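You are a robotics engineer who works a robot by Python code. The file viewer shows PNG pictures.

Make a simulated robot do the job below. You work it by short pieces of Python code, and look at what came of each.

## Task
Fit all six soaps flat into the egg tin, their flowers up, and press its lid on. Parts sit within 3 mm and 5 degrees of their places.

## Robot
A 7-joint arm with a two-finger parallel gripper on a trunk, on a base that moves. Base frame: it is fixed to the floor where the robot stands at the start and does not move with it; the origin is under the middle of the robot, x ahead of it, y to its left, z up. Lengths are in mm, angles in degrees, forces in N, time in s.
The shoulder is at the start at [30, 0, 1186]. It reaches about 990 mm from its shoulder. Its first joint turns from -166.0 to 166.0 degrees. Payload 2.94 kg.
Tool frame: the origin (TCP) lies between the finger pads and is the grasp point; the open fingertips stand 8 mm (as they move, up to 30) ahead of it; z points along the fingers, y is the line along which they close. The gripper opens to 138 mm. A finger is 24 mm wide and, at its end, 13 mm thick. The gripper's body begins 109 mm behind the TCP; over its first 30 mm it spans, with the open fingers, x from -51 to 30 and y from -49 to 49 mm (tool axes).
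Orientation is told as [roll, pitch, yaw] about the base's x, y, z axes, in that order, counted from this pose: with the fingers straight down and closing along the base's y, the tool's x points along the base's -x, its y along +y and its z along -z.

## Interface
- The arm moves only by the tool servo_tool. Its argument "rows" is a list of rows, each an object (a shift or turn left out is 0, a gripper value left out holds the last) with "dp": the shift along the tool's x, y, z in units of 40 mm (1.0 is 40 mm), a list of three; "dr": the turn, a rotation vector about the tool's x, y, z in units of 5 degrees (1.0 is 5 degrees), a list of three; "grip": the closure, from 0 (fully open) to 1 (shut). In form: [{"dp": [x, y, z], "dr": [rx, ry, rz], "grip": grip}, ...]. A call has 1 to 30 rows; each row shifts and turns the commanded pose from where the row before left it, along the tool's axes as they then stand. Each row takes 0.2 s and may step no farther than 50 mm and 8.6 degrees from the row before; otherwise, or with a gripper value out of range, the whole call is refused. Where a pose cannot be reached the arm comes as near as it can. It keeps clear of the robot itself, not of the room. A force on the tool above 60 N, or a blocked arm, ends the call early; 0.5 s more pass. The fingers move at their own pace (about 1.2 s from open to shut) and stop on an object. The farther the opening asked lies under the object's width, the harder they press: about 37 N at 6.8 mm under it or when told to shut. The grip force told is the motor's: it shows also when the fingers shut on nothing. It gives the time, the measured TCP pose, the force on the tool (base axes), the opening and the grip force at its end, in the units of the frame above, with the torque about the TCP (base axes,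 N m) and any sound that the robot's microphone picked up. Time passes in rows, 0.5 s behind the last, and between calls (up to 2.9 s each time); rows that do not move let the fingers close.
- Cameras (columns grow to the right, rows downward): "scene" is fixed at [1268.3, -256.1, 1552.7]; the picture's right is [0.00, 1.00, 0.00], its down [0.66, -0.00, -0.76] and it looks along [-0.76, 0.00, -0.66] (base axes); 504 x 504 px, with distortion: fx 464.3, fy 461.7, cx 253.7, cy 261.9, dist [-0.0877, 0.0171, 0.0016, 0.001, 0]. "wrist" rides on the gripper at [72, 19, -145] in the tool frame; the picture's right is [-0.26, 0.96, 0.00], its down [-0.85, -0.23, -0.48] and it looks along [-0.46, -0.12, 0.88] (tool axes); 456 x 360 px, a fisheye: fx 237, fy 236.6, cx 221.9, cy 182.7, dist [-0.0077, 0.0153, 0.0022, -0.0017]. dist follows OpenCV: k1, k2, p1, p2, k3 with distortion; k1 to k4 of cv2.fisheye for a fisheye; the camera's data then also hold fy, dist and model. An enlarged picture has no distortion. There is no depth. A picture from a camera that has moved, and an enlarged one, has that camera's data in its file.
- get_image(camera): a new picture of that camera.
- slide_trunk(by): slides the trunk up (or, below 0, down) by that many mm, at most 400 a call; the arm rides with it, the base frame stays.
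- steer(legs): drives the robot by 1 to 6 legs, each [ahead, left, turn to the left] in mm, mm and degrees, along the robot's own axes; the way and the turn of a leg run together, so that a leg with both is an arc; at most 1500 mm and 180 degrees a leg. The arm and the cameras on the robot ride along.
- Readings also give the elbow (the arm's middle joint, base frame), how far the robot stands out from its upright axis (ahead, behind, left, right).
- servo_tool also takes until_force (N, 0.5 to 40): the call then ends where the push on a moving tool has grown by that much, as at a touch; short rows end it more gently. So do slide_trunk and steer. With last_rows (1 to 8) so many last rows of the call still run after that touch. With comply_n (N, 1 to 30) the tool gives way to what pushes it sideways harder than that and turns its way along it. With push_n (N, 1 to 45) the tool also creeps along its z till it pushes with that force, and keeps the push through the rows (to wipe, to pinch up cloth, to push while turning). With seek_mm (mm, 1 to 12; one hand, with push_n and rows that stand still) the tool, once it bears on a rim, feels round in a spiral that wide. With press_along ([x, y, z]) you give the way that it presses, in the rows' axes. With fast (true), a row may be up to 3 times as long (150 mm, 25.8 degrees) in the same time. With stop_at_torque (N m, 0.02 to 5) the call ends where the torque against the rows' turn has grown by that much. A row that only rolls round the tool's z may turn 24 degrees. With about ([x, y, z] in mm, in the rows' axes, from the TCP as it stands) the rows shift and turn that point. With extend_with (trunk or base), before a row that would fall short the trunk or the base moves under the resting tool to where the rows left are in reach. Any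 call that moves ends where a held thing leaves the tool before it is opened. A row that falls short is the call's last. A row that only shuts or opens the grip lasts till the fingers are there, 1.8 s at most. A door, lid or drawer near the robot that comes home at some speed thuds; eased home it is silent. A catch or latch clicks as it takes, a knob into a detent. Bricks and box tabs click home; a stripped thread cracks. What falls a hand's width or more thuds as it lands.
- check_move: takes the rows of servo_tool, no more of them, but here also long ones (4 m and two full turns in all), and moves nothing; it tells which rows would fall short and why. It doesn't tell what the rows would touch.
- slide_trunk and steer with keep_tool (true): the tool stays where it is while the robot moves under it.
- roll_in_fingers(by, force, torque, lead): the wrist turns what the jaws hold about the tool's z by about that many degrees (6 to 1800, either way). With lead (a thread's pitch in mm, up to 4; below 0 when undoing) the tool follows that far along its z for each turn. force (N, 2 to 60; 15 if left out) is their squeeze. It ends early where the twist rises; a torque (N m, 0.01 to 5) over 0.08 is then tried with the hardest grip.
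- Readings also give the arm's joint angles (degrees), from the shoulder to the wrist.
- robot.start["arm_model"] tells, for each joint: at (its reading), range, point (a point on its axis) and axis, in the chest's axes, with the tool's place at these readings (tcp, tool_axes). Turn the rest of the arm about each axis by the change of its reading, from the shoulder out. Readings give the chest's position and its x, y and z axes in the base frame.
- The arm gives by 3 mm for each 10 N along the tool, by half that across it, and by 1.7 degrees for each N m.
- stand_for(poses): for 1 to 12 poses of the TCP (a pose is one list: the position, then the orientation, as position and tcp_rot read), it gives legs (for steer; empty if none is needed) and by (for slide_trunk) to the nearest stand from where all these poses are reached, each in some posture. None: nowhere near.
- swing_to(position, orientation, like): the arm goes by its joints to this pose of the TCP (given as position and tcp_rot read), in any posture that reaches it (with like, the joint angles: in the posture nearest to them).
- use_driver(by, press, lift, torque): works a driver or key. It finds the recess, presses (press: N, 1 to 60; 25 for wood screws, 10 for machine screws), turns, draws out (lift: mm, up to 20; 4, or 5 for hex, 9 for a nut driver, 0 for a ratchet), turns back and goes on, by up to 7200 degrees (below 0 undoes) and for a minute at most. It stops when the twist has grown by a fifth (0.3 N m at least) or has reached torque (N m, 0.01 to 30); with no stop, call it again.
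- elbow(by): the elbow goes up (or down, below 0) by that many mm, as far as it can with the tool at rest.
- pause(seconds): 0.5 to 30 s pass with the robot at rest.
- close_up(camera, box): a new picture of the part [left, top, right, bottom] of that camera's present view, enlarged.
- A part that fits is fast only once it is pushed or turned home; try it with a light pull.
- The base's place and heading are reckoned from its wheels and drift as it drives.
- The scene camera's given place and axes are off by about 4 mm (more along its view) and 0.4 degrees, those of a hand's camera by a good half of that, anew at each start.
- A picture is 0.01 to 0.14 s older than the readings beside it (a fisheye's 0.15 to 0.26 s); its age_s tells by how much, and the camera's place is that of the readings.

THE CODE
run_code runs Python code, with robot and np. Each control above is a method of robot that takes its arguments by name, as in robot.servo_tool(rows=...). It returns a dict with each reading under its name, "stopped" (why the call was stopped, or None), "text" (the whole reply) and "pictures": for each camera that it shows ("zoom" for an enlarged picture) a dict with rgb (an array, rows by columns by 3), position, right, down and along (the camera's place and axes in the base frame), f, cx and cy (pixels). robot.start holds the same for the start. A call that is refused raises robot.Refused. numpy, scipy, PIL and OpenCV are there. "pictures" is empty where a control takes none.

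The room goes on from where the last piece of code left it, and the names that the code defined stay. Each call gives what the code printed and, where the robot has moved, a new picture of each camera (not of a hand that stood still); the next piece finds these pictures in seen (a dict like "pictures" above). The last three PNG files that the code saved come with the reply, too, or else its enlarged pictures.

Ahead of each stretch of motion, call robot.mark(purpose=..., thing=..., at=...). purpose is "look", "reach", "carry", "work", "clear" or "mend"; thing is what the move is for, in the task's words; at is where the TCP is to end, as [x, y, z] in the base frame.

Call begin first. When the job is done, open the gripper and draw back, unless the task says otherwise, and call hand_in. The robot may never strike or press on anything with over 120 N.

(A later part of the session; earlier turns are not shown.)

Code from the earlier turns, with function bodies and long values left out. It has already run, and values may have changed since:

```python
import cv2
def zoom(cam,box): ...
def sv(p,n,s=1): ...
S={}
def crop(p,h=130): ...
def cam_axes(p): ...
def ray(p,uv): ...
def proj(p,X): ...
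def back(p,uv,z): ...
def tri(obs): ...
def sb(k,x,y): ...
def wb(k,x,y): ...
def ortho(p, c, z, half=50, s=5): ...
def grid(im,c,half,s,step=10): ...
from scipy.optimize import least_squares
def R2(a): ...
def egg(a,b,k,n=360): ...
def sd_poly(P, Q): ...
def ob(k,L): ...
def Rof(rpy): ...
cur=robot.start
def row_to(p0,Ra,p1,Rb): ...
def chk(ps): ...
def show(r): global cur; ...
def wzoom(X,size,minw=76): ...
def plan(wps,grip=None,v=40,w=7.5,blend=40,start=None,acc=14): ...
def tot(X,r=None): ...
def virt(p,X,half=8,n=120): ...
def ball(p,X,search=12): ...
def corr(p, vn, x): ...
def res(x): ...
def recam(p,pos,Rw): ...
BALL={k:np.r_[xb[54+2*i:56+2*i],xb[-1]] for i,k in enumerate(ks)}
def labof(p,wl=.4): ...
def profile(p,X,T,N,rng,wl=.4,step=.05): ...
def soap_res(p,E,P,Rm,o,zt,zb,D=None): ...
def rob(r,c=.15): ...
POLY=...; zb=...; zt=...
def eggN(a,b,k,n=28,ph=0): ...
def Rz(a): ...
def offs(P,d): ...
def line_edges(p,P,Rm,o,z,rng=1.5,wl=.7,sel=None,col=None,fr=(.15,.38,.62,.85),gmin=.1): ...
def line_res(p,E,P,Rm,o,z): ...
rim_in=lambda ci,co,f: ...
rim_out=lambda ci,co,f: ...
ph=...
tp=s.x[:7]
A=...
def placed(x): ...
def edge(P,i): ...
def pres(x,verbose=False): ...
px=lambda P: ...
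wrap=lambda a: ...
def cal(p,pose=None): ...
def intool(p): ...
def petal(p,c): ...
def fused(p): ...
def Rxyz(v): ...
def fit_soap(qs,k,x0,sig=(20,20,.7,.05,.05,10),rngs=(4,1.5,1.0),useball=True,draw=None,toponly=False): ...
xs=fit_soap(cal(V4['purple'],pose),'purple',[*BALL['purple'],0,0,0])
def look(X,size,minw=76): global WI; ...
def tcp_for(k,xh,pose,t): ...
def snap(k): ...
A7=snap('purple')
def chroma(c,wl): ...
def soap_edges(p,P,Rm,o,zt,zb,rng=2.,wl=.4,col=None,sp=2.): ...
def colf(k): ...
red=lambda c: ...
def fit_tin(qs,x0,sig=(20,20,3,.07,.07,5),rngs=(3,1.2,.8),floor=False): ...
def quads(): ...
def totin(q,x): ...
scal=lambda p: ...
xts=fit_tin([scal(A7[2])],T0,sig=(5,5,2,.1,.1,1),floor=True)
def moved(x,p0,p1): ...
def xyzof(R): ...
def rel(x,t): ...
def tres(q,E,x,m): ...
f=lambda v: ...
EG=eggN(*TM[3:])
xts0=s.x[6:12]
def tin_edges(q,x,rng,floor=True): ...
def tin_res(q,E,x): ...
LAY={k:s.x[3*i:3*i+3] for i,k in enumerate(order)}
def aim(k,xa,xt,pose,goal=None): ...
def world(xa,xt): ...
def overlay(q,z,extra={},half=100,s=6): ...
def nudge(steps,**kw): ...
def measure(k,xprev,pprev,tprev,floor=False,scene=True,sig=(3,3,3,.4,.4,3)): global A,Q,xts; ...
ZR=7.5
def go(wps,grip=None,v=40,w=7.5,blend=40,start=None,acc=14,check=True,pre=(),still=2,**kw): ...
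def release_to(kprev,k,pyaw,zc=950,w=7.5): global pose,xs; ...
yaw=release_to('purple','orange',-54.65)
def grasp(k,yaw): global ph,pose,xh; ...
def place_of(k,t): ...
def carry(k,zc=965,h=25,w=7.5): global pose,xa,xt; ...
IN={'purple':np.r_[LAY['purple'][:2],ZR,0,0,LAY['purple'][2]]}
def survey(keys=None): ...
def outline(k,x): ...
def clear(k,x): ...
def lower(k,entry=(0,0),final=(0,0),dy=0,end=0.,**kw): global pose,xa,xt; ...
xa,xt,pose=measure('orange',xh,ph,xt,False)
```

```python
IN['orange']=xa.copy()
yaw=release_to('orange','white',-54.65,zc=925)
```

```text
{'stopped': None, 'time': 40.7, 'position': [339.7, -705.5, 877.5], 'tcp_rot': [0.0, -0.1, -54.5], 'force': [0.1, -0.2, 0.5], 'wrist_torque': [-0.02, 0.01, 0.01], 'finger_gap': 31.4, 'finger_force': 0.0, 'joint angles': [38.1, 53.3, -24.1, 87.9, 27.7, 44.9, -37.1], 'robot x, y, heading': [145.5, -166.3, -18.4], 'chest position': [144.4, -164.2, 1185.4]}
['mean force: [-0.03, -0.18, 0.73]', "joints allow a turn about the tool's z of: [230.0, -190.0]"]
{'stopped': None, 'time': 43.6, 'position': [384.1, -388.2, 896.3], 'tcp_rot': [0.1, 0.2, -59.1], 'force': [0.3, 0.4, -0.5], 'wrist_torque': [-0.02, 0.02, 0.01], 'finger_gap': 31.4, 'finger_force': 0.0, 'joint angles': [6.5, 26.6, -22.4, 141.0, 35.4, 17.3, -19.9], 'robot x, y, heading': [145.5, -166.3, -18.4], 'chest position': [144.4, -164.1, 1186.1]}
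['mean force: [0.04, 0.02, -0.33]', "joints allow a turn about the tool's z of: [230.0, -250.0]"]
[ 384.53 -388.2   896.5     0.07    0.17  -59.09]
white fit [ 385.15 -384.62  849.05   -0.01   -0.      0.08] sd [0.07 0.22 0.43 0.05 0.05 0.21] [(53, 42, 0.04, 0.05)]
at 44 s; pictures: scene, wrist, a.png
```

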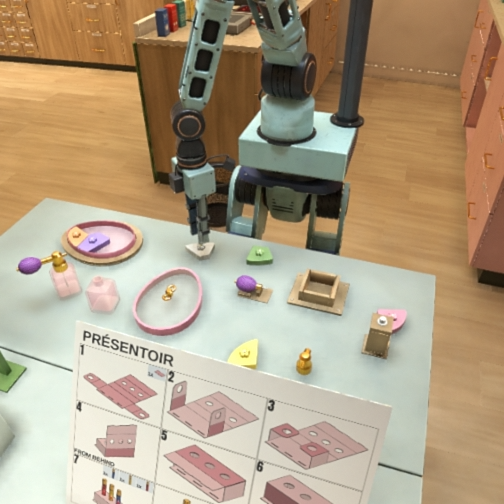

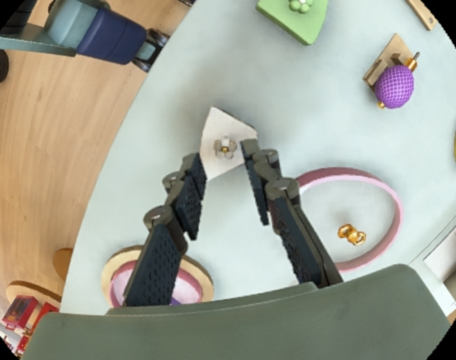

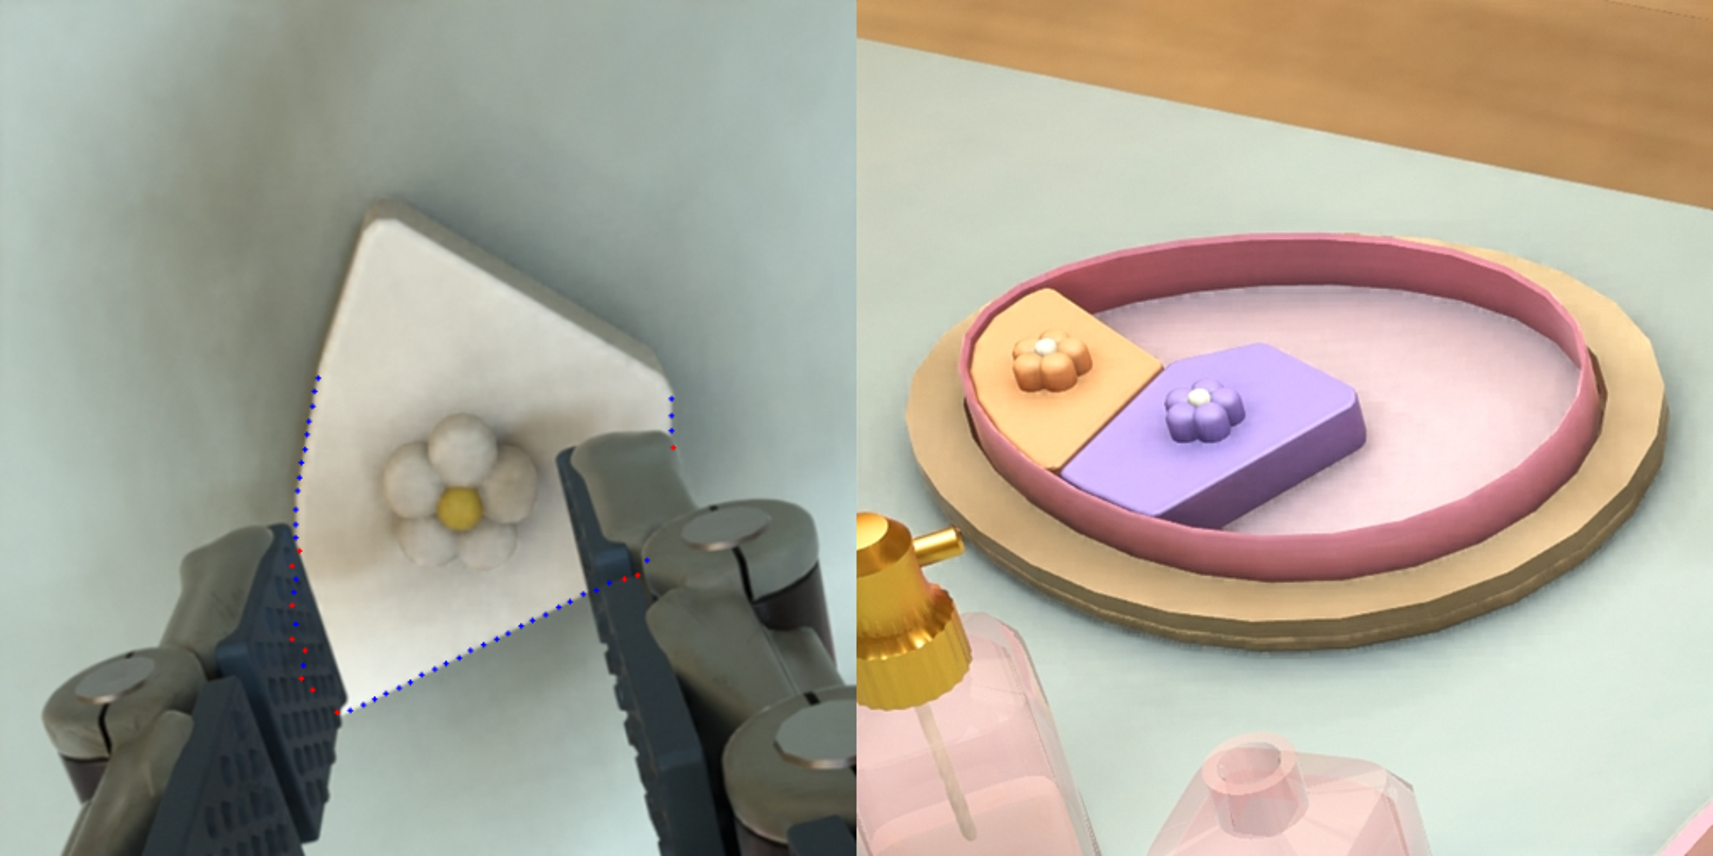

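```python
colf0=colf
def colf(k):
    if k=='white': return lambda ci,co,wl: ci[0]>50 and np.linalg.norm(ci[1:])<18 and np.linalg.norm(ci-co)>7
    return colf0(k)
grasp('white',yaw)
carry('white',zc=940)
survey();clear('white',xa)
```

```text
{'stopped': None, 'time': 45.4, 'position': [383.3, -385.3, 871.7], 'tcp_rot': [0.1, 0.2, -59.1], 'force': [0.3, 0.0, -0.5], 'wrist_torque': [-0.01, 0.0, -0.02], 'finger_gap': 31.4, 'finger_force': 0.1, 'joint angles': [12.1, 30.2, -15.7, 141.1, 39.6, 12.6, -23.8], 'robot x, y, heading': [145.5, -166.3, -18.4], 'chest position': [144.4, -164.2, 1186.1]}
["joints allow a turn about the tool's z of: [230.0, -250.0]"]
white fit [ 385.19 -384.14  848.82   -0.01   -0.01   -0.07] sd [0.1  0.3  0.54 0.05 0.05 0.27] [(28, 27, 0.0, 0.0)]
ball in tool [ 0.04  1.56 23.2 ]
{'stopped': None, 'time': 46.2, 'position': [383.3, -385.0, 874.6], 'tcp_rot': [0.1, 0.0, -59.5], 'force': [-0.3, -0.5, 3.2], 'wrist_torque': [-0.03, 0.0, 0.02], 'finger_gap': 15.3, 'finger_force': 0.0, 'joint angles': [11.8, 30.1, -16.0, 141.1, 39.6, 12.7, -23.3], 'robot x, y, heading': [145.5, -166.3, -18.4], 'chest position': [144.3, -164.1, 1186.1]}
['mean force: [-0.28, -0.15, 1.94]', "joints allow a turn about the tool's z of: [230.0, -250.0]"]
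Traceback (most recent call last):
  File "code40", line 5, in <module>
    grasp('white',yaw)
    ~~~~~^^^^^^^^^^^^^
  File "code36", line 10, in grasp
    assert 18<r['finger_gap']<22 and r['finger_force']>8
           ^^^^^^^^^^^^^^^^^^^^^^^^^^^^^^^^^^^^^^^^^^^^^
AssertionError
at 46 s; pictures: scene, wrist, 229_zoom.png
```

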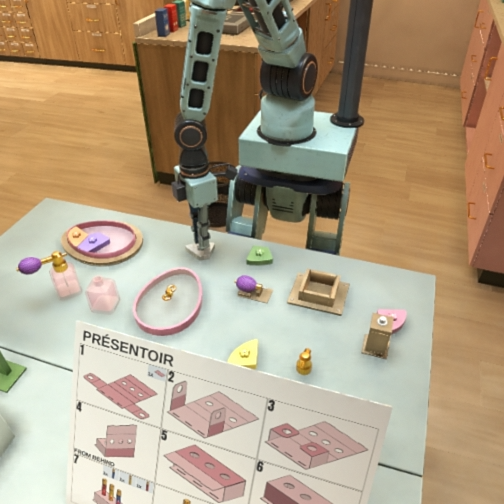

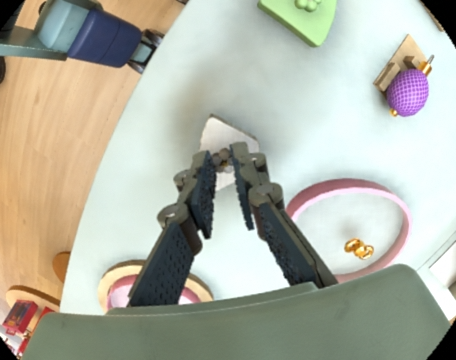

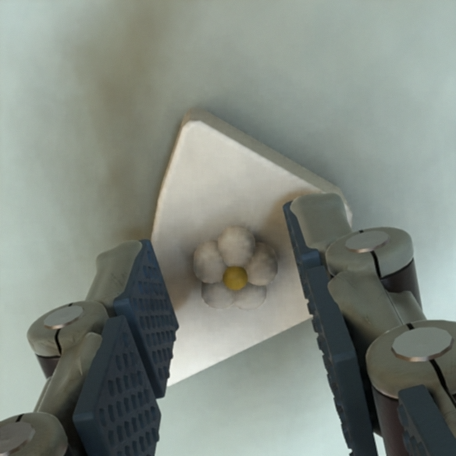

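```python
z=look(xs[:3]-[0,0,12],110);pose=fused(z);print(pose)
sz=zoom('scene',[158,207,242,291]);sv(np.hstack([cv2.resize(z['rgb'],(504,504)),sz['rgb']]),'a.png',1.8)
x=fit_soap(scal(sz),'white',[*BALL['white'],0,0,0],sig=(5,5,.01,.01,.01,5),useball=False,rngs=(3,1.2))
x=fit_soap(scal(S['white']),'white',[*BALL['white'],0,0,0],sig=(5,5,.01,.01,.01,5),useball=False,rngs=(3,1.2))
# fingertip over the purple soap, in the earlier scene picture
q=totin(scal(A7[2]),xts0);im=cv2.resize(A7[2]['rgb'],None,fx=6,fy=6,interpolation=cv2.INTER_CUBIC);Rt=Rz(108.6)@Rof([0,0,-54.7]);b=np.array([6.19,24.41,33.66])
for h,c in [(0,(255,0,0)),(2,(0,255,0)),(4,(0,0,255)),(6,(255,255,0))]:
    P=[b+[0,0,zt+h]+Rt@np.array([u+.8,v,0]) for u,v in [(-12,10),(-12,23),(12,23),(12,10)]]
    cv2.polylines(im,[np.round((proj(q,P)+.5)*6).astype(np.int32)],True,c,1,cv2.LINE_AA)
sv(im[850:1500,800:1550],'b.png',1.5)
```

```text
[ 383.76 -385.03  874.24    0.11    0.03  -59.53]
white fit [ 383.16 -387.57  849.18    0.      0.      0.39] sd [0.28 1.75 0.01 0.01 0.01 0.99] [(18, 17, -0.01, 0.03)]
white fit [ 383.   -387.69  849.18    0.      0.      0.34] sd [0.18 1.27 0.01 0.01 0.01 0.74] [(33, 33, -0.0, 0.04)]
at 46 s; pictures: a.png, b.png
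```

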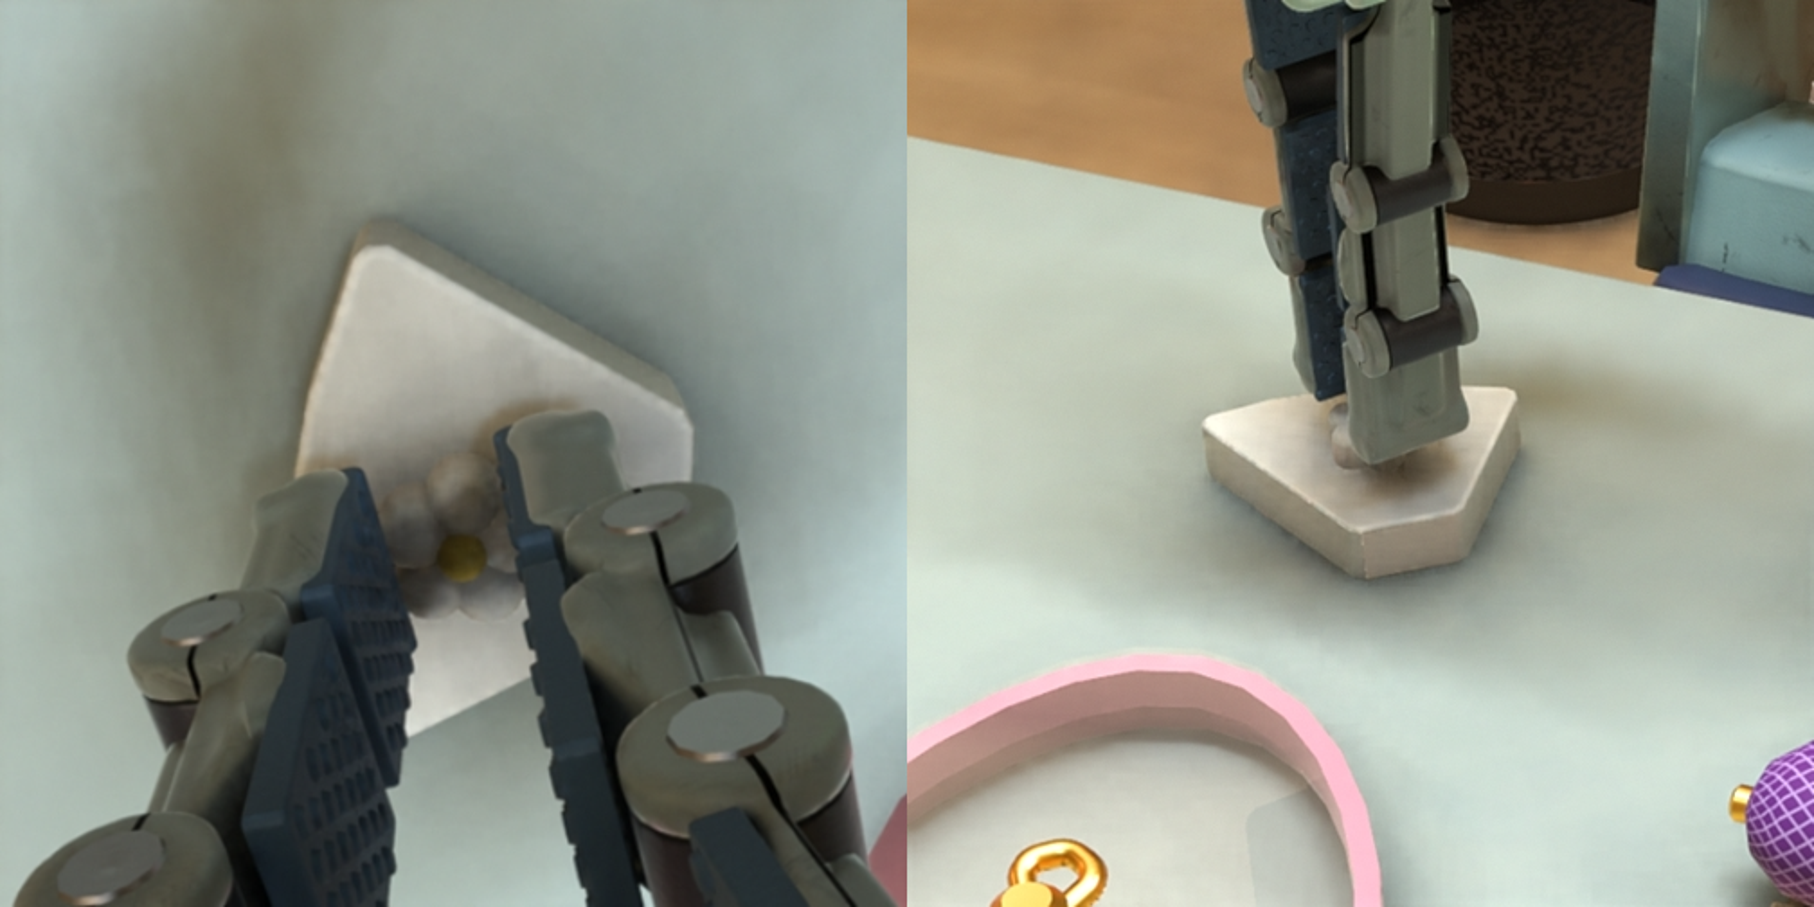

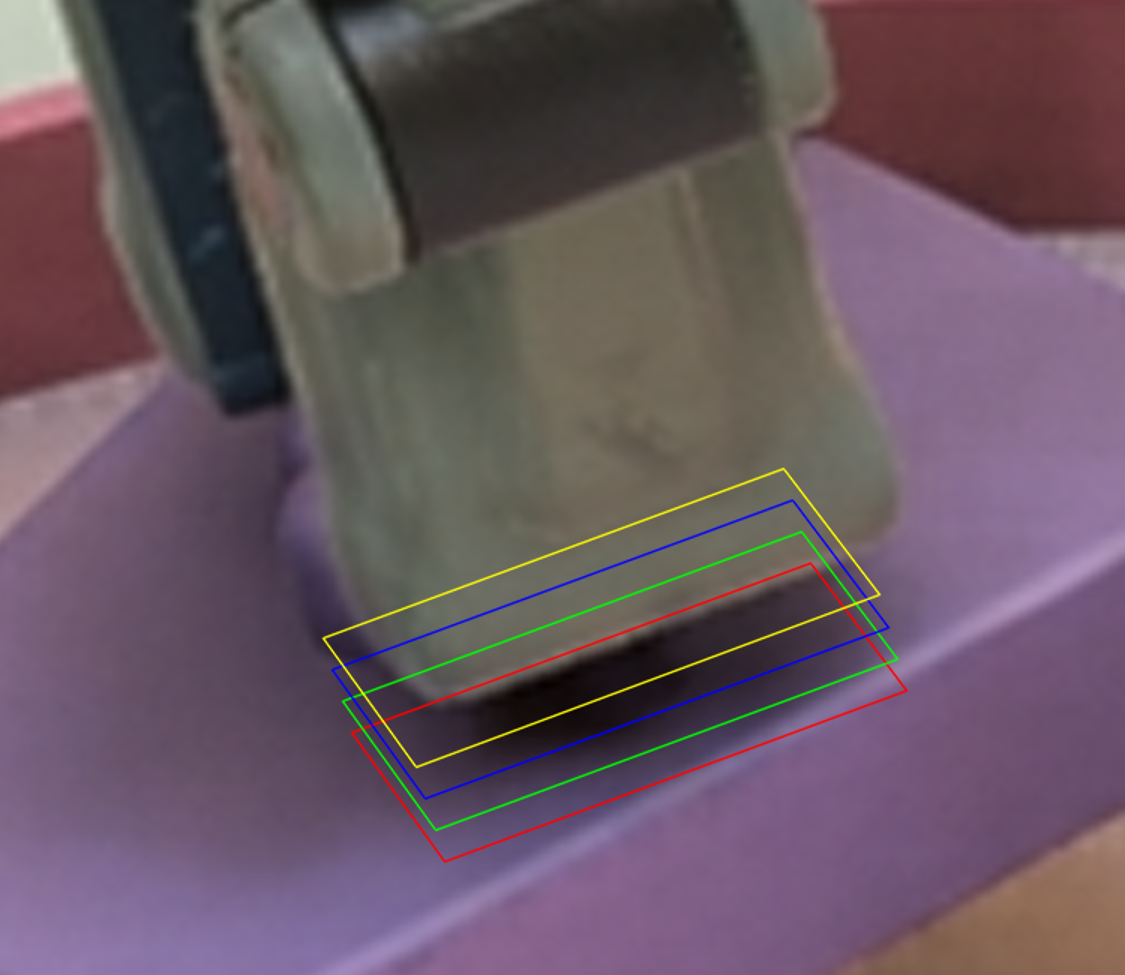

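```python
uv=(np.array([222,414])/1.5+[800,850])/6-.5;o=(q['position']-b)@Rt;d=ray(q,uv)[0]@Rt;print('pad corner from ball',o+d*(-10.3-o[1])/d[1])
robot.mark(purpose='mend',thing='white soap',at=[385.,-384.,868.])
show(robot.servo_tool(rows=[{'grip':0.78},{'dp':[0,0,0]}]))
z=look(xs[:3]-[0,0,12],110);pose=fused(z);print(pose)
xs=fit_soap(cal(z,pose),'white',xs,sig=(20,20,.5,.05,.05,10))
r=go([[xs[0],xs[1],xs[2]+19,yaw]],v=1.5,w=1,acc=1.5,start=pose,until_force=3)
z=look(xs[:3]-[0,0,12],110);pose=fused(z);print(pose)
x=fit_soap(cal(z,pose),'white',xs,sig=(20,20,.5,.05,.05,10));print('ball in tool',(x[:3]-pose[:3])@Rof(pose[3:]))
sz=zoom('scene',[158,207,242,291]);sv(np.hstack([cv2.resize(z['rgb'],(504,504)),sz['rgb']]),'a.png',1.8)
```

```text
pad corner from ball [ -8.84 -10.3    1.74]
{'stopped': None, 'time': 47.2, 'position': [383.6, -384.6, 872.3], 'tcp_rot': [0.1, 0.0, -59.5], 'force': [0.8, -0.2, 0.8], 'wrist_torque': [-0.02, -0.01, 0.02], 'finger_gap': 30.2, 'finger_force': 0.0, 'joint angles': [12.4, 30.4, -15.4, 141.1, 40.0, 12.3, -23.6], 'robot x, y, heading': [145.5, -166.3, -18.4], 'chest position': [144.4, -164.2, 1186.0]}
['mean force: [0.01, 0.07, 1.99]', "joints allow a turn about the tool's z of: [230.0, -250.0]"]
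[ 383.73 -385.23  872.6     0.06   -0.    -59.56]
white fit [ 384.88 -385.45  849.46   -0.01   -0.01    0.39] sd [0.1  0.24 0.42 0.05 0.05 0.28] [(26, 26, 0.05, 0.05)]
{'stopped': None, 'time': 48.6, 'position': [386.0, -384.8, 869.9], 'tcp_rot': [0.1, 0.1, -59.1], 'force': [0.3, 0.3, 1.2], 'wrist_torque': [0.02, -0.02, 0.02], 'finger_gap': 30.2, 'finger_force': 0.0, 'joint angles': [12.6, 30.9, -14.8, 140.8, 40.1, 12.0, -23.9], 'robot x, y, heading': [145.5, -166.3, -18.4], 'chest position': [144.4, -164.2, 1186.1]}
['mean force: [-0.17, 0.41, 0.19]', "joints allow a turn about the tool's z of: [230.0, -250.0]"]
[ 385.73 -385.37  869.68    0.12    0.05  -59.12]
white fit [ 384.16 -385.24  849.63   -0.02   -0.01    0.06] sd [0.09 0.26 0.44 0.05 0.05 0.29] [(24, 24, 0.0, 0.0)]
ball in tool [ 0.9  -1.32 20.05]
at 49 s; pictures: scene, wrist, a.png
```

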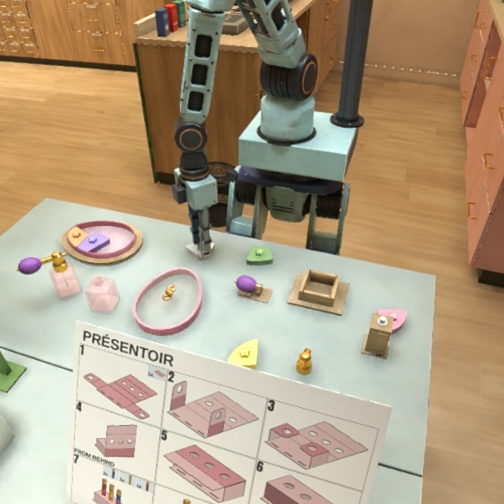

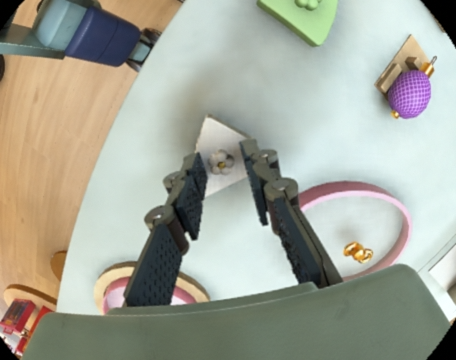

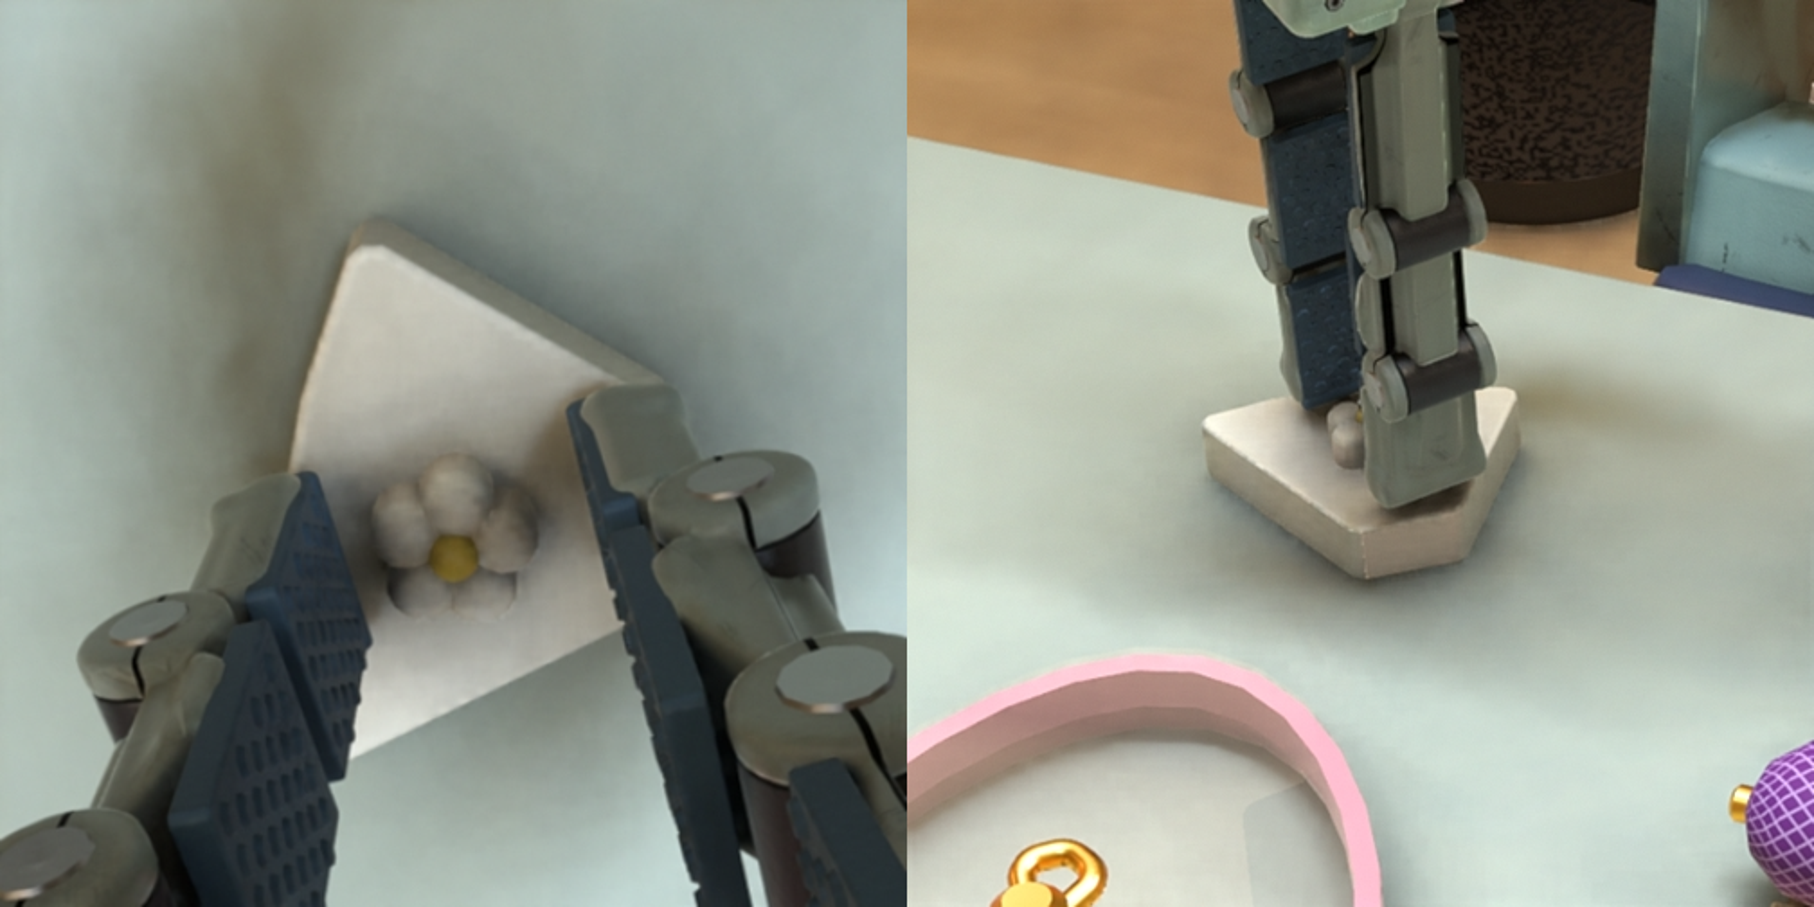

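```python
r=robot.servo_tool(rows=[{'dp':[0,-1/40,2/40]},{'grip':0.885},{'dp':[0,0,0]}]);show(r)
z=look(xs[:3]-[0,0,12],110);pose=fused(z);im=z['rgb'].copy()
xh=fit_soap(cal(z,pose),'white',x*[1,1,0,1,1,1]+[0,0,849,0,0,0],sig=(20,20,.3,.05,.05,10),draw=im);ph=pose.copy();sv(im,'b.png',1.5)
print('ball in tool',(xh[:3]-pose[:3])@Rof(pose[3:]))
assert 18<r['finger_gap']<22 and r['finger_force']>8
carry('white',zc=938,h=23)
survey();clear('white',xa)
```

```text
{'stopped': None, 'time': 49.5, 'position': [384.7, -384.5, 866.6], 'tcp_rot': [0.1, 0.0, -59.1], 'force': [0.3, 0.0, 2.9], 'wrist_torque': [0.0, -0.02, 0.01], 'finger_gap': 19.8, 'finger_force': 13.6, 'joint angles': [13.3, 31.2, -14.2, 140.8, 40.4, 11.4, -24.3], 'robot x, y, heading': [145.5, -166.3, -18.4], 'chest position': [144.3, -164.1, 1186.1]}
['mean force: [0.37, -0.44, 2.31]', "joints allow a turn about the tool's z of: [230.0, -260.0]"]
white fit [ 385.37 -384.28  849.01   -0.02   -0.01    0.71] sd [0.09 0.19 0.28 0.05 0.05 0.45] [(17, 17, 0.0, 0.05)]
ball in tool [ 0.27  0.77 17.99]
[ 302.18 -674.39  874.89  -55.19]
{'stopped': None, 'time': 52.6, 'position': [300.6, -673.9, 897.1], 'tcp_rot': [-0.1, -0.1, -55.0], 'force': [-0.2, -0.4, -0.9], 'wrist_torque': [0.0, 0.03, 0.0], 'finger_gap': 19.8, 'finger_force': 14.5, 'joint angles': [37.7, 46.7, -26.8, 98.6, 29.5, 41.8, -42.8], 'robot x, y, heading': [145.5, -166.3, -18.4], 'chest position': [144.4, -164.3, 1185.7]}
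['mean force: [-0.29, -0.18, -0.64]', "joints allow a turn about the tool's z of: [240.0, -200.0]"]
pose [ 301.   -674.36  898.09   -0.08   -0.12  -54.99]
tin [ 341.41 -645.73  848.82   -0.02    0.03 -108.57] [(89, -0.06, 0.06), (104, 0.06, 0.05)]
tin [ 342.09 -647.39  849.76    0.09    0.03 -108.42] [(34, -0.04, 0.05), (68, -0.01, 0.07)]
pred [ 39.29 -28.94  31.25  -0.01  -0.17 113.41]
white fit [ 39.39 -28.84  30.99   0.18  -0.15 113.59] sd [0.16 0.12 0.15 0.32 0.25 0.32] [(18, 18, 0.03, 0.04), (11, 10, -0.01, 0.05)]
off [-0.87 -1.26] 0.3 height over floor 23.49
purple fit [ 3.96 23.71  7.5   0.    0.   64.33] sd [0.05 0.08 0.05 0.02 0.02 0.13] [(63, 61, -0.0, 0.04)]
    purple off [-0.13 -0.36] -0.1
orange not seen operands could not be broadcast together with shapes (1,0) (2,) 
clearances white wall -0.38 {'purple': 1.88, 'orange': 3.96}
at 53 s; pictures: scene, wrist, b.png, a.png
```

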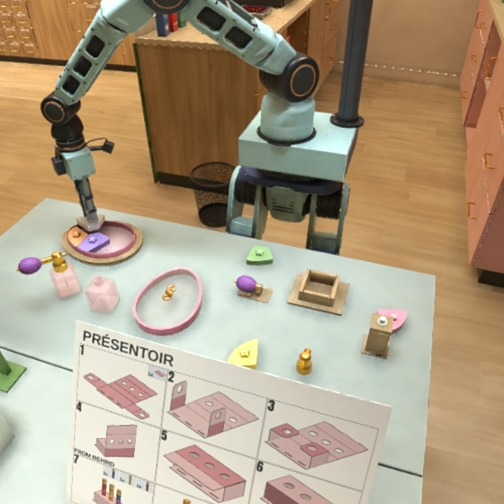

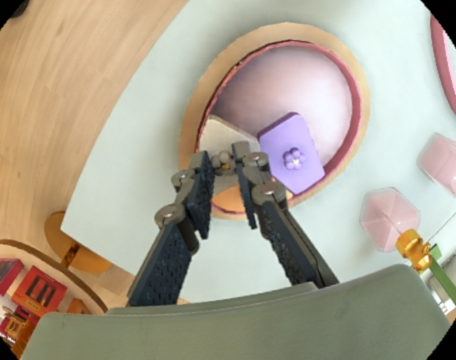

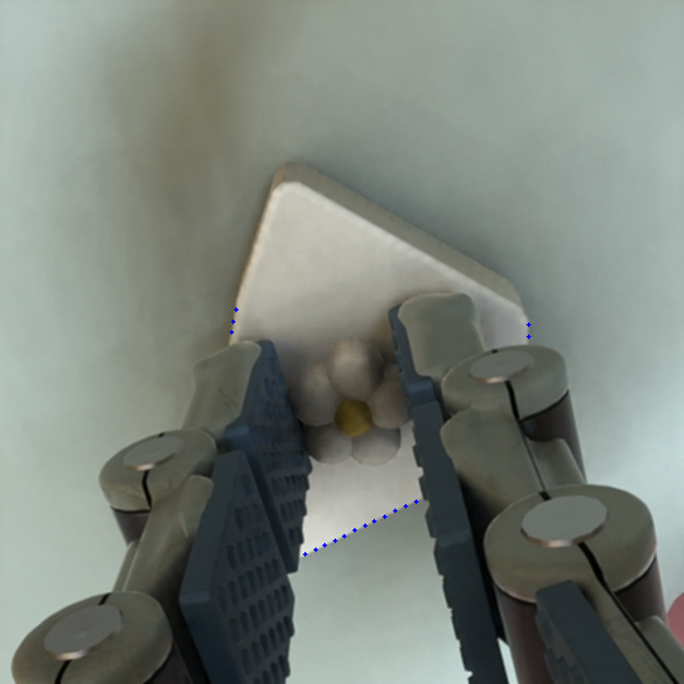

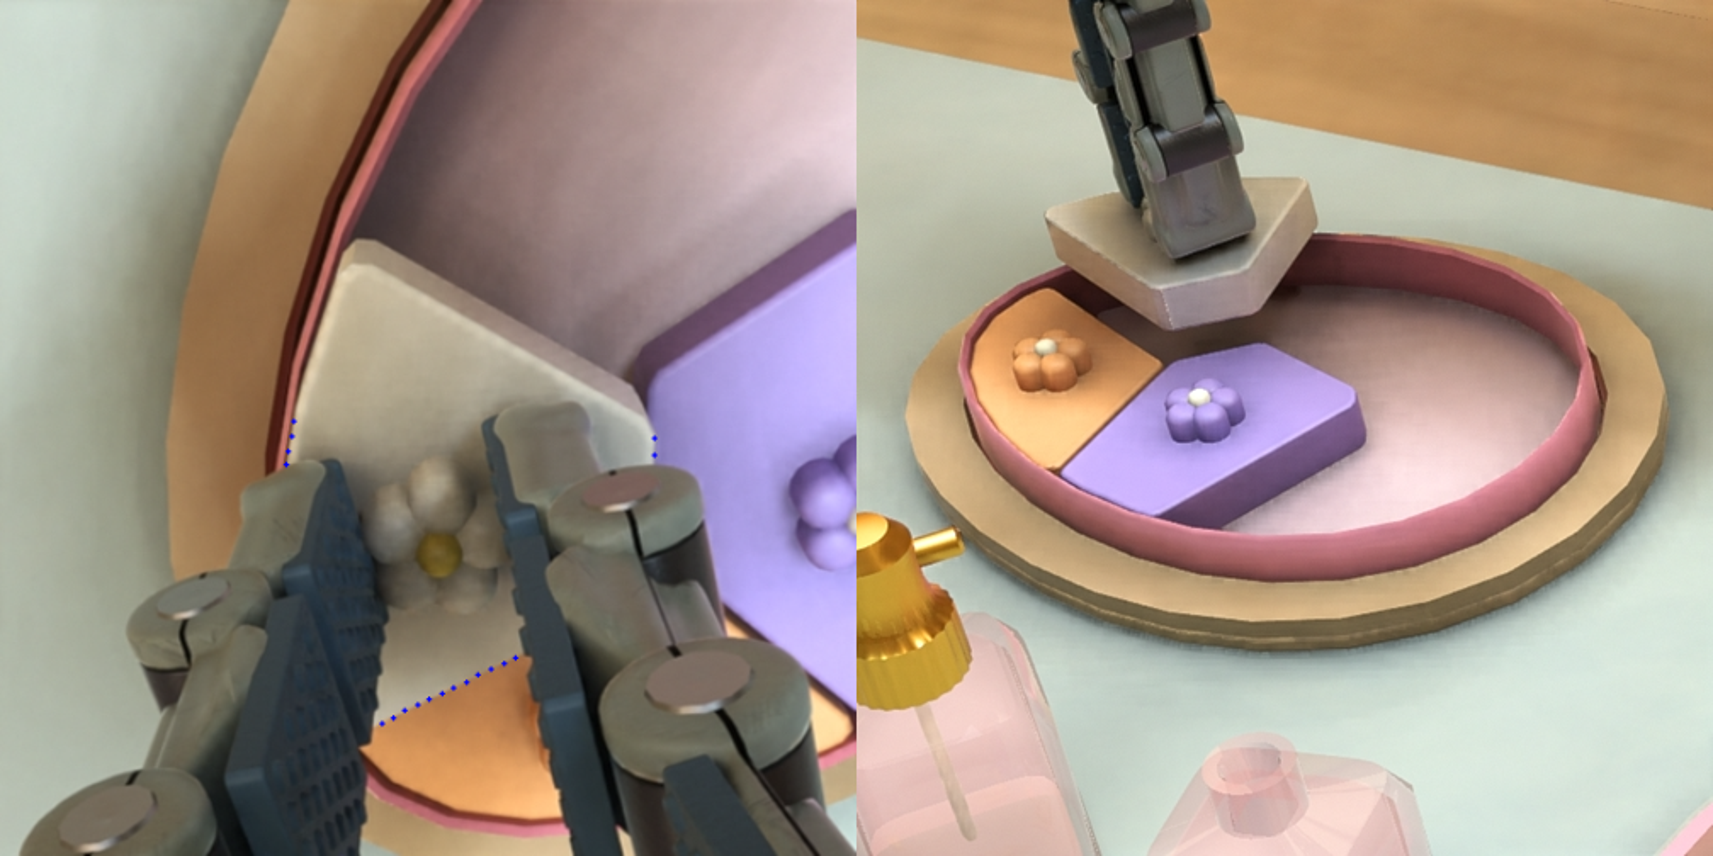

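```python
def fit_soap(qs,k,x0,sig=(20,20,.7,.05,.05,10),rngs=(4,1.5,1.0),useball=True,draw=None,toponly=False):
    x0=np.array(x0,float);x=x0.copy();qs=qs if isinstance(qs,list) else [qs];bs=[]
    if useball:
        d,rad,_=ball(qs[0],x[:3],7);xy=qs[0]['position']+d*(x[2]-qs[0]['position'][2])/d[2]
        if 2.4<rad<3.4 and np.linalg.norm(xy-x[:3])<sig[0]: bs=[(qs[0],d)];x[:3]=xy
    for rng in rngs:
        Es=[soap_edges(q,POLY[k],Rxyz(x[3:]),x[:3],zt,zb,rng,1. if k=='white' else .3,colf(k)) for q in qs]
        if toponly: Es=[[e for e in E if e[1]] for E in Es]
        f=lambda x:np.concatenate([rob(soap_res(q,E,POLY[k],Rxyz(x[3:]),x[:3],zt,zb),.15 if rng<2 else .6)/.25 for q,E in zip(qs,Es) if E]+[np.cross(d,x[:3]-q['position'])/.15 for q,d in bs]+[(x-x0)/np.array(sig)])
        s=least_squares(f,x);x=s.x
    rs=[soap_res(q,E,POLY[k],Rxyz(x[3:]),x[:3],zt,zb) for q,E in zip(qs,Es) if E]
    print(k,'fit',x,'ball' if bs else '',[(len(r),int((abs(r)<.3).sum()),round(float(np.median(abs(r))),2)) for r in rs])
    if draw is not None and Es[0]:
        for e_,rr in zip(Es[0],rs[0]): cv2.circle(draw,tuple(np.round(e_[2]).astype(int)),1,(0,0,255) if abs(rr)<.3 else (255,0,0),-1)
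    return x
def colf(k):
    if k=='white': return lambda ci,co,wl: ci[0]>38 and np.linalg.norm(ci[1:])<18 and np.linalg.norm(ci-co)>7
    return colf0(k)
def show(r):
    global cur
    cur=r
    print({k:r[k] for k in ['stopped','time','position','tcp_rot','force','finger_gap','finger_force','joint angles'] if k in r},r['chest position'][2],[l for l in r['text'].split('\n') if l.split(':')[0] not in robot.start and not l.startswith('joints allow')])
xa=fit_soap([totin(cal(A[0],pose),xt),totin(scal(A[2]),xts)],'white',xa,sig=(3,3,3,.3,.3,3),rngs=(1.,.8));print(xa[:2]-LAY['white'][:2],xa[5]-LAY['white'][2])
assert np.linalg.norm(xa[:2]-[39.39,-28.84])<.5
lower('white',(-.3,.1),(0,.2),end=-.3)
```

```text
white fit [ 39.32 -28.82  30.92   0.18  -0.21 113.32] ball [(39, 38, 0.09), (51, 41, 0.1)]
[-0.95 -1.24] 0.030614063096678024
{'stopped': None, 'time': 55.0, 'position': [304.0, -676.2, 874.8], 'tcp_rot': [0.0, -0.1, -55.0], 'force': [-1.1, -0.1, 2.2], 'finger_gap': 19.8, 'finger_force': 14.3, 'joint angles': [38.8, 49.5, -25.3, 97.5, 30.5, 39.9, -43.3]} 1185.7 ['mean force: [-0.21, 0.16, 1.6]']
pose [ 303.39 -676.41  875.34   -0.02   -0.12  -55.01]
tin [ 341.98 -645.07  849.42   -0.01   -0.01 -108.47] [(95, -0.06, 0.06), (94, 0.05, 0.05)]
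tin [ 342.12 -647.39  849.76    0.09    0.03 -108.38] [(37, -0.07, 0.09), (67, -0.01, 0.08)]
pred [ 41.21 -26.41   7.93  -0.01  -0.14 113.29]
white fit [ 41.19 -26.44   8.07   0.2   -0.03 113.08] ball [(29, 26, 0.03), (14, 14, 0.04)]
off [0.93 1.13] -0.21 height over floor 0.57
clearances white wall -0.02 {'purple': 1.19, 'orange': 1.15}
at 55 s; pictures: scene, wrist, a.png
```

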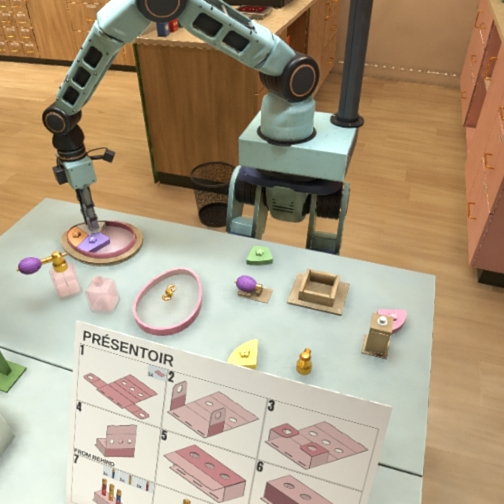

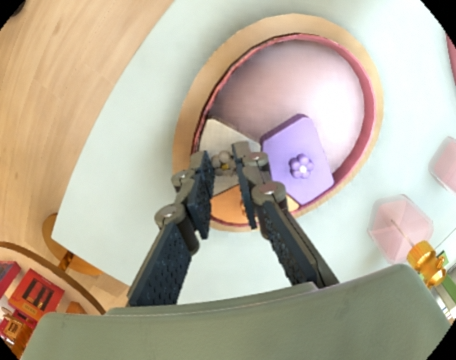

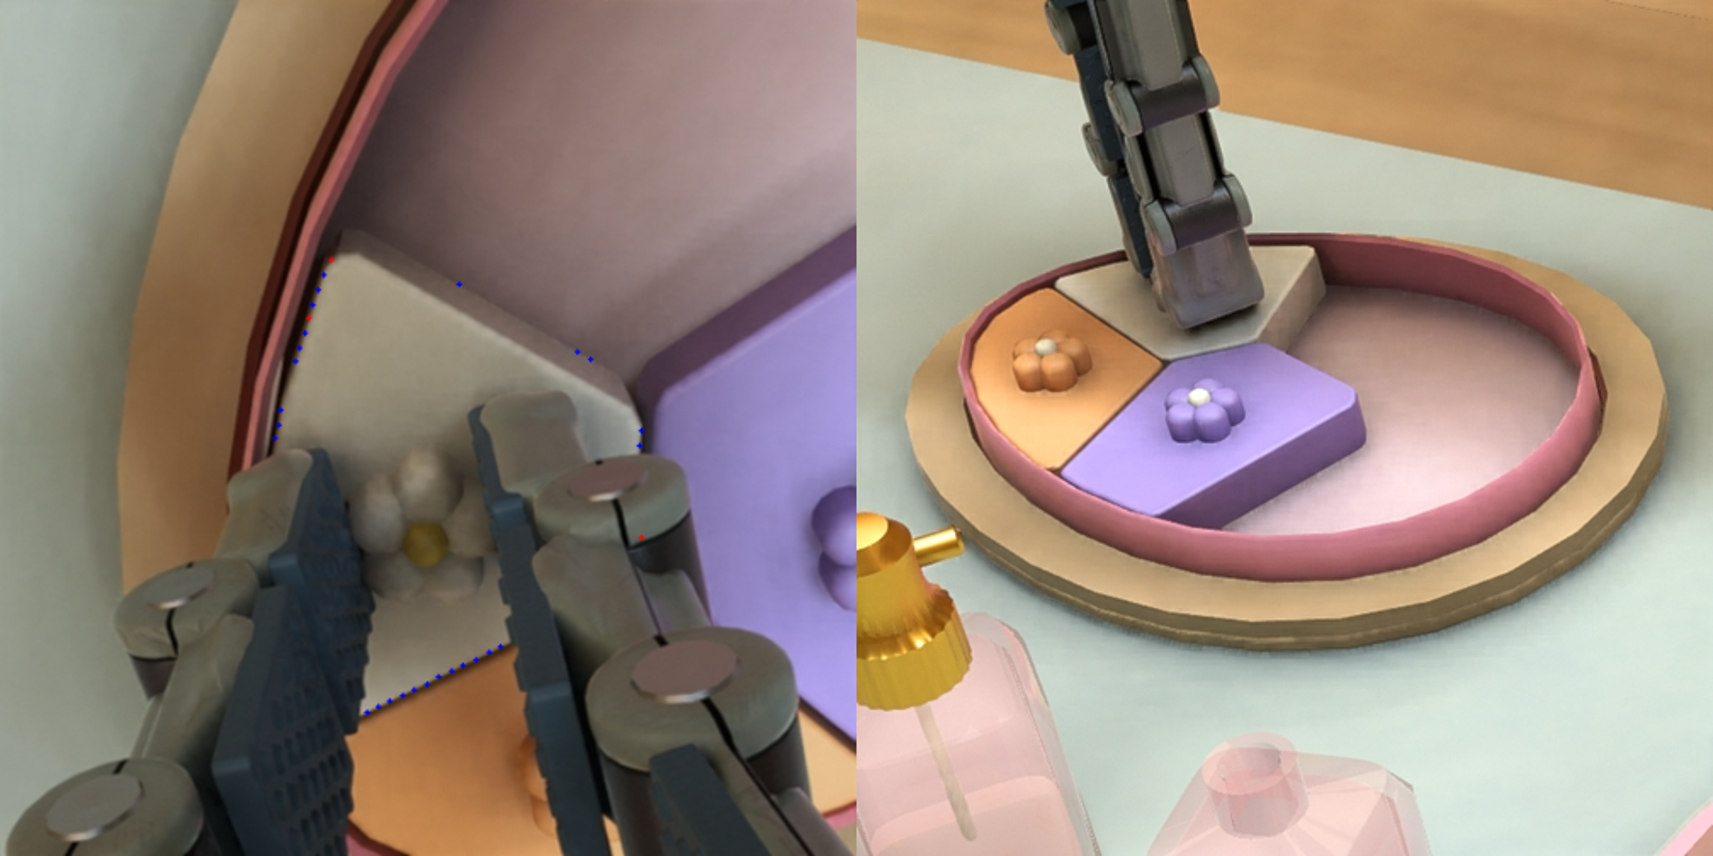

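```python
IN['white']=xa.copy()
for k in ['yellow','pink','green']: BALL[k]=BALL[k]+[1.8,2.2,0]
tp[:4]=[341.7,-645.2,849.4,-108.55]
yaw=release_to('white','yellow',17.45,zc=935)
```

```text
{'stopped': None, 'time': 55.6, 'position': [304.3, -676.0, 874.3], 'tcp_rot': [0.0, -0.1, -55.5], 'force': [1.5, 0.0, 0.9], 'finger_gap': 31.7, 'finger_force': 0.0, 'joint angles': [38.7, 49.6, -25.4, 97.5, 30.6, 39.9, -42.9]} 1185.7 ['mean force: [0.68, 0.39, 1.7]']
{'stopped': None, 'time': 59.7, 'position': [711.6, -277.6, 895.0], 'tcp_rot': [-0.2, -0.1, -124.8], 'force': [-0.3, -0.3, -0.9], 'finger_gap': 31.7, 'finger_force': 0.1, 'joint angles': [-35.2, 56.1, -41.7, 90.1, 44.5, 51.7, 84.0]} 1185.8 ['mean force: [0.4, 0.48, -0.19]']
[ 711.91 -277.3   894.75   -0.18   -0.18 -124.77]
yellow fit [ 711.47 -277.44  848.38   -0.     -0.     -0.05] ball [(74, 74, 0.01)]
at 60 s; pictures: scene, wrist, a.png
```

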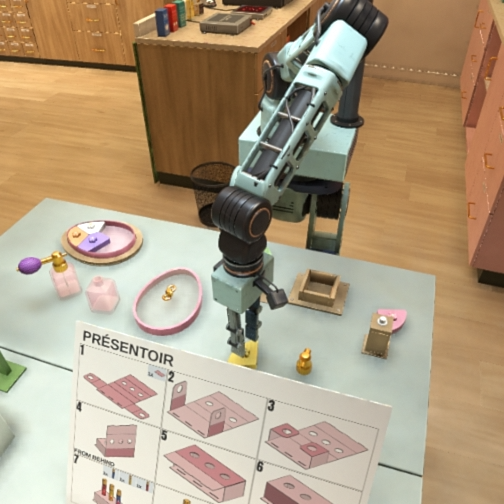

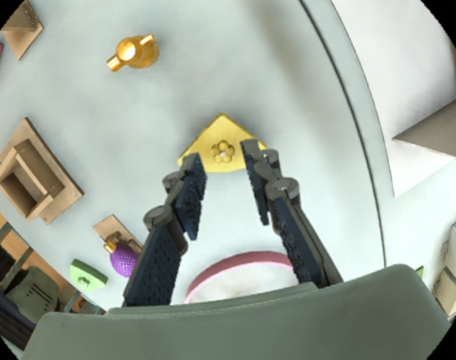

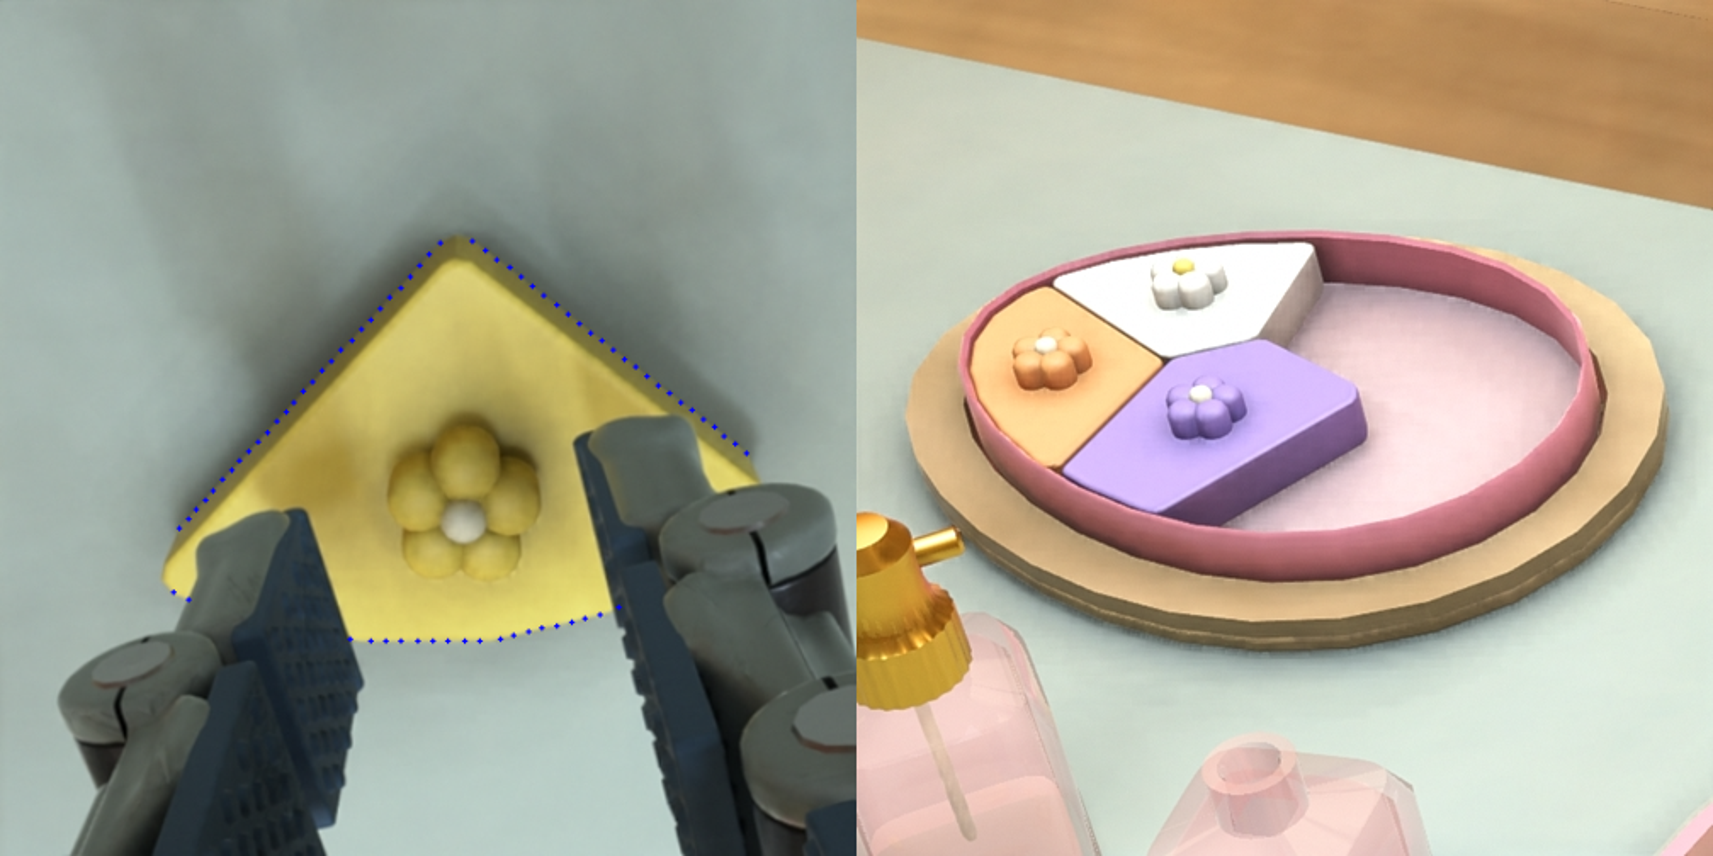

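```python
def grasp(k,yaw):
    global pose,xh,ph
    tgt=[xs[0],xs[1],xs[2]+19.2,yaw+xs[5]]
    r=go([[tgt[0],tgt[1],tgt[2]+14,tgt[3]],tgt],v=5,w=1.2,acc=3,blend=6,start=pose,until_force=4,still=1)
    z=look(xs[:3]-[0,0,12],110);pose=fused(z)
    x=fit_soap(cal(z,pose),k,xs,sig=(20,20,.7,.05,.05,10));bt=(x[:3]-pose[:3])@Rof(pose[3:]);print('ball in tool',bt)
    assert abs(bt[0])<3 and abs(bt[1])<2 and bt[2]<21.5 and r['stopped'] is None
    r=robot.servo_tool(rows=[{'grip':0.885},{'dp':[0,0,0]}]);show(r)
    assert 18<r['finger_gap']<22 and r['finger_force']>8
    z=look(xs[:3]-[0,0,12],110);pose=fused(z);im=z['rgb'].copy()
    xh=fit_soap(cal(z,pose),k,x,sig=(20,20,.3,.05,.05,10),draw=im);ph=pose.copy()
    print('ball in tool',(xh[:3]-pose[:3])@Rof(pose[3:]))
grasp('yellow',yaw)
carry('yellow',zc=945,h=24,w=8.4)
survey();clear('yellow',xa)
```

```text
{'stopped': None, 'time': 61.5, 'position': [708.7, -276.0, 870.9], 'tcp_rot': [0.3, 0.1, -125.4], 'force': [0.4, 0.8, 0.1], 'finger_gap': 31.7, 'finger_force': 0.1, 'joint angles': [-34.3, 58.0, -39.8, 90.8, 46.3, 48.6, 83.1]} 1185.8 []
yellow fit [ 709.88 -276.63  849.12   -0.     -0.     -0.16] ball [(62, 62, 0.01)]
ball in tool [ 0.28  0.79 21.84]
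Traceback (most recent call last):
  File "code46", line 13, in <module>
    grasp('yellow',yaw)
    ~~~~~^^^^^^^^^^^^^^
  File "code46", line 7, in grasp
    assert abs(bt[0])<3 and abs(bt[1])<2 and bt[2]<21.5 and r['stopped'] is None
           ^^^^^^^^^^^^^^^^^^^^^^^^^^^^^^^^^^^^^^^^^^^^^^^^^^^^^^^^^^^^^^^^^^^^^
AssertionError
at 62 s; pictures: scene, wrist, 280_zoom.png
```

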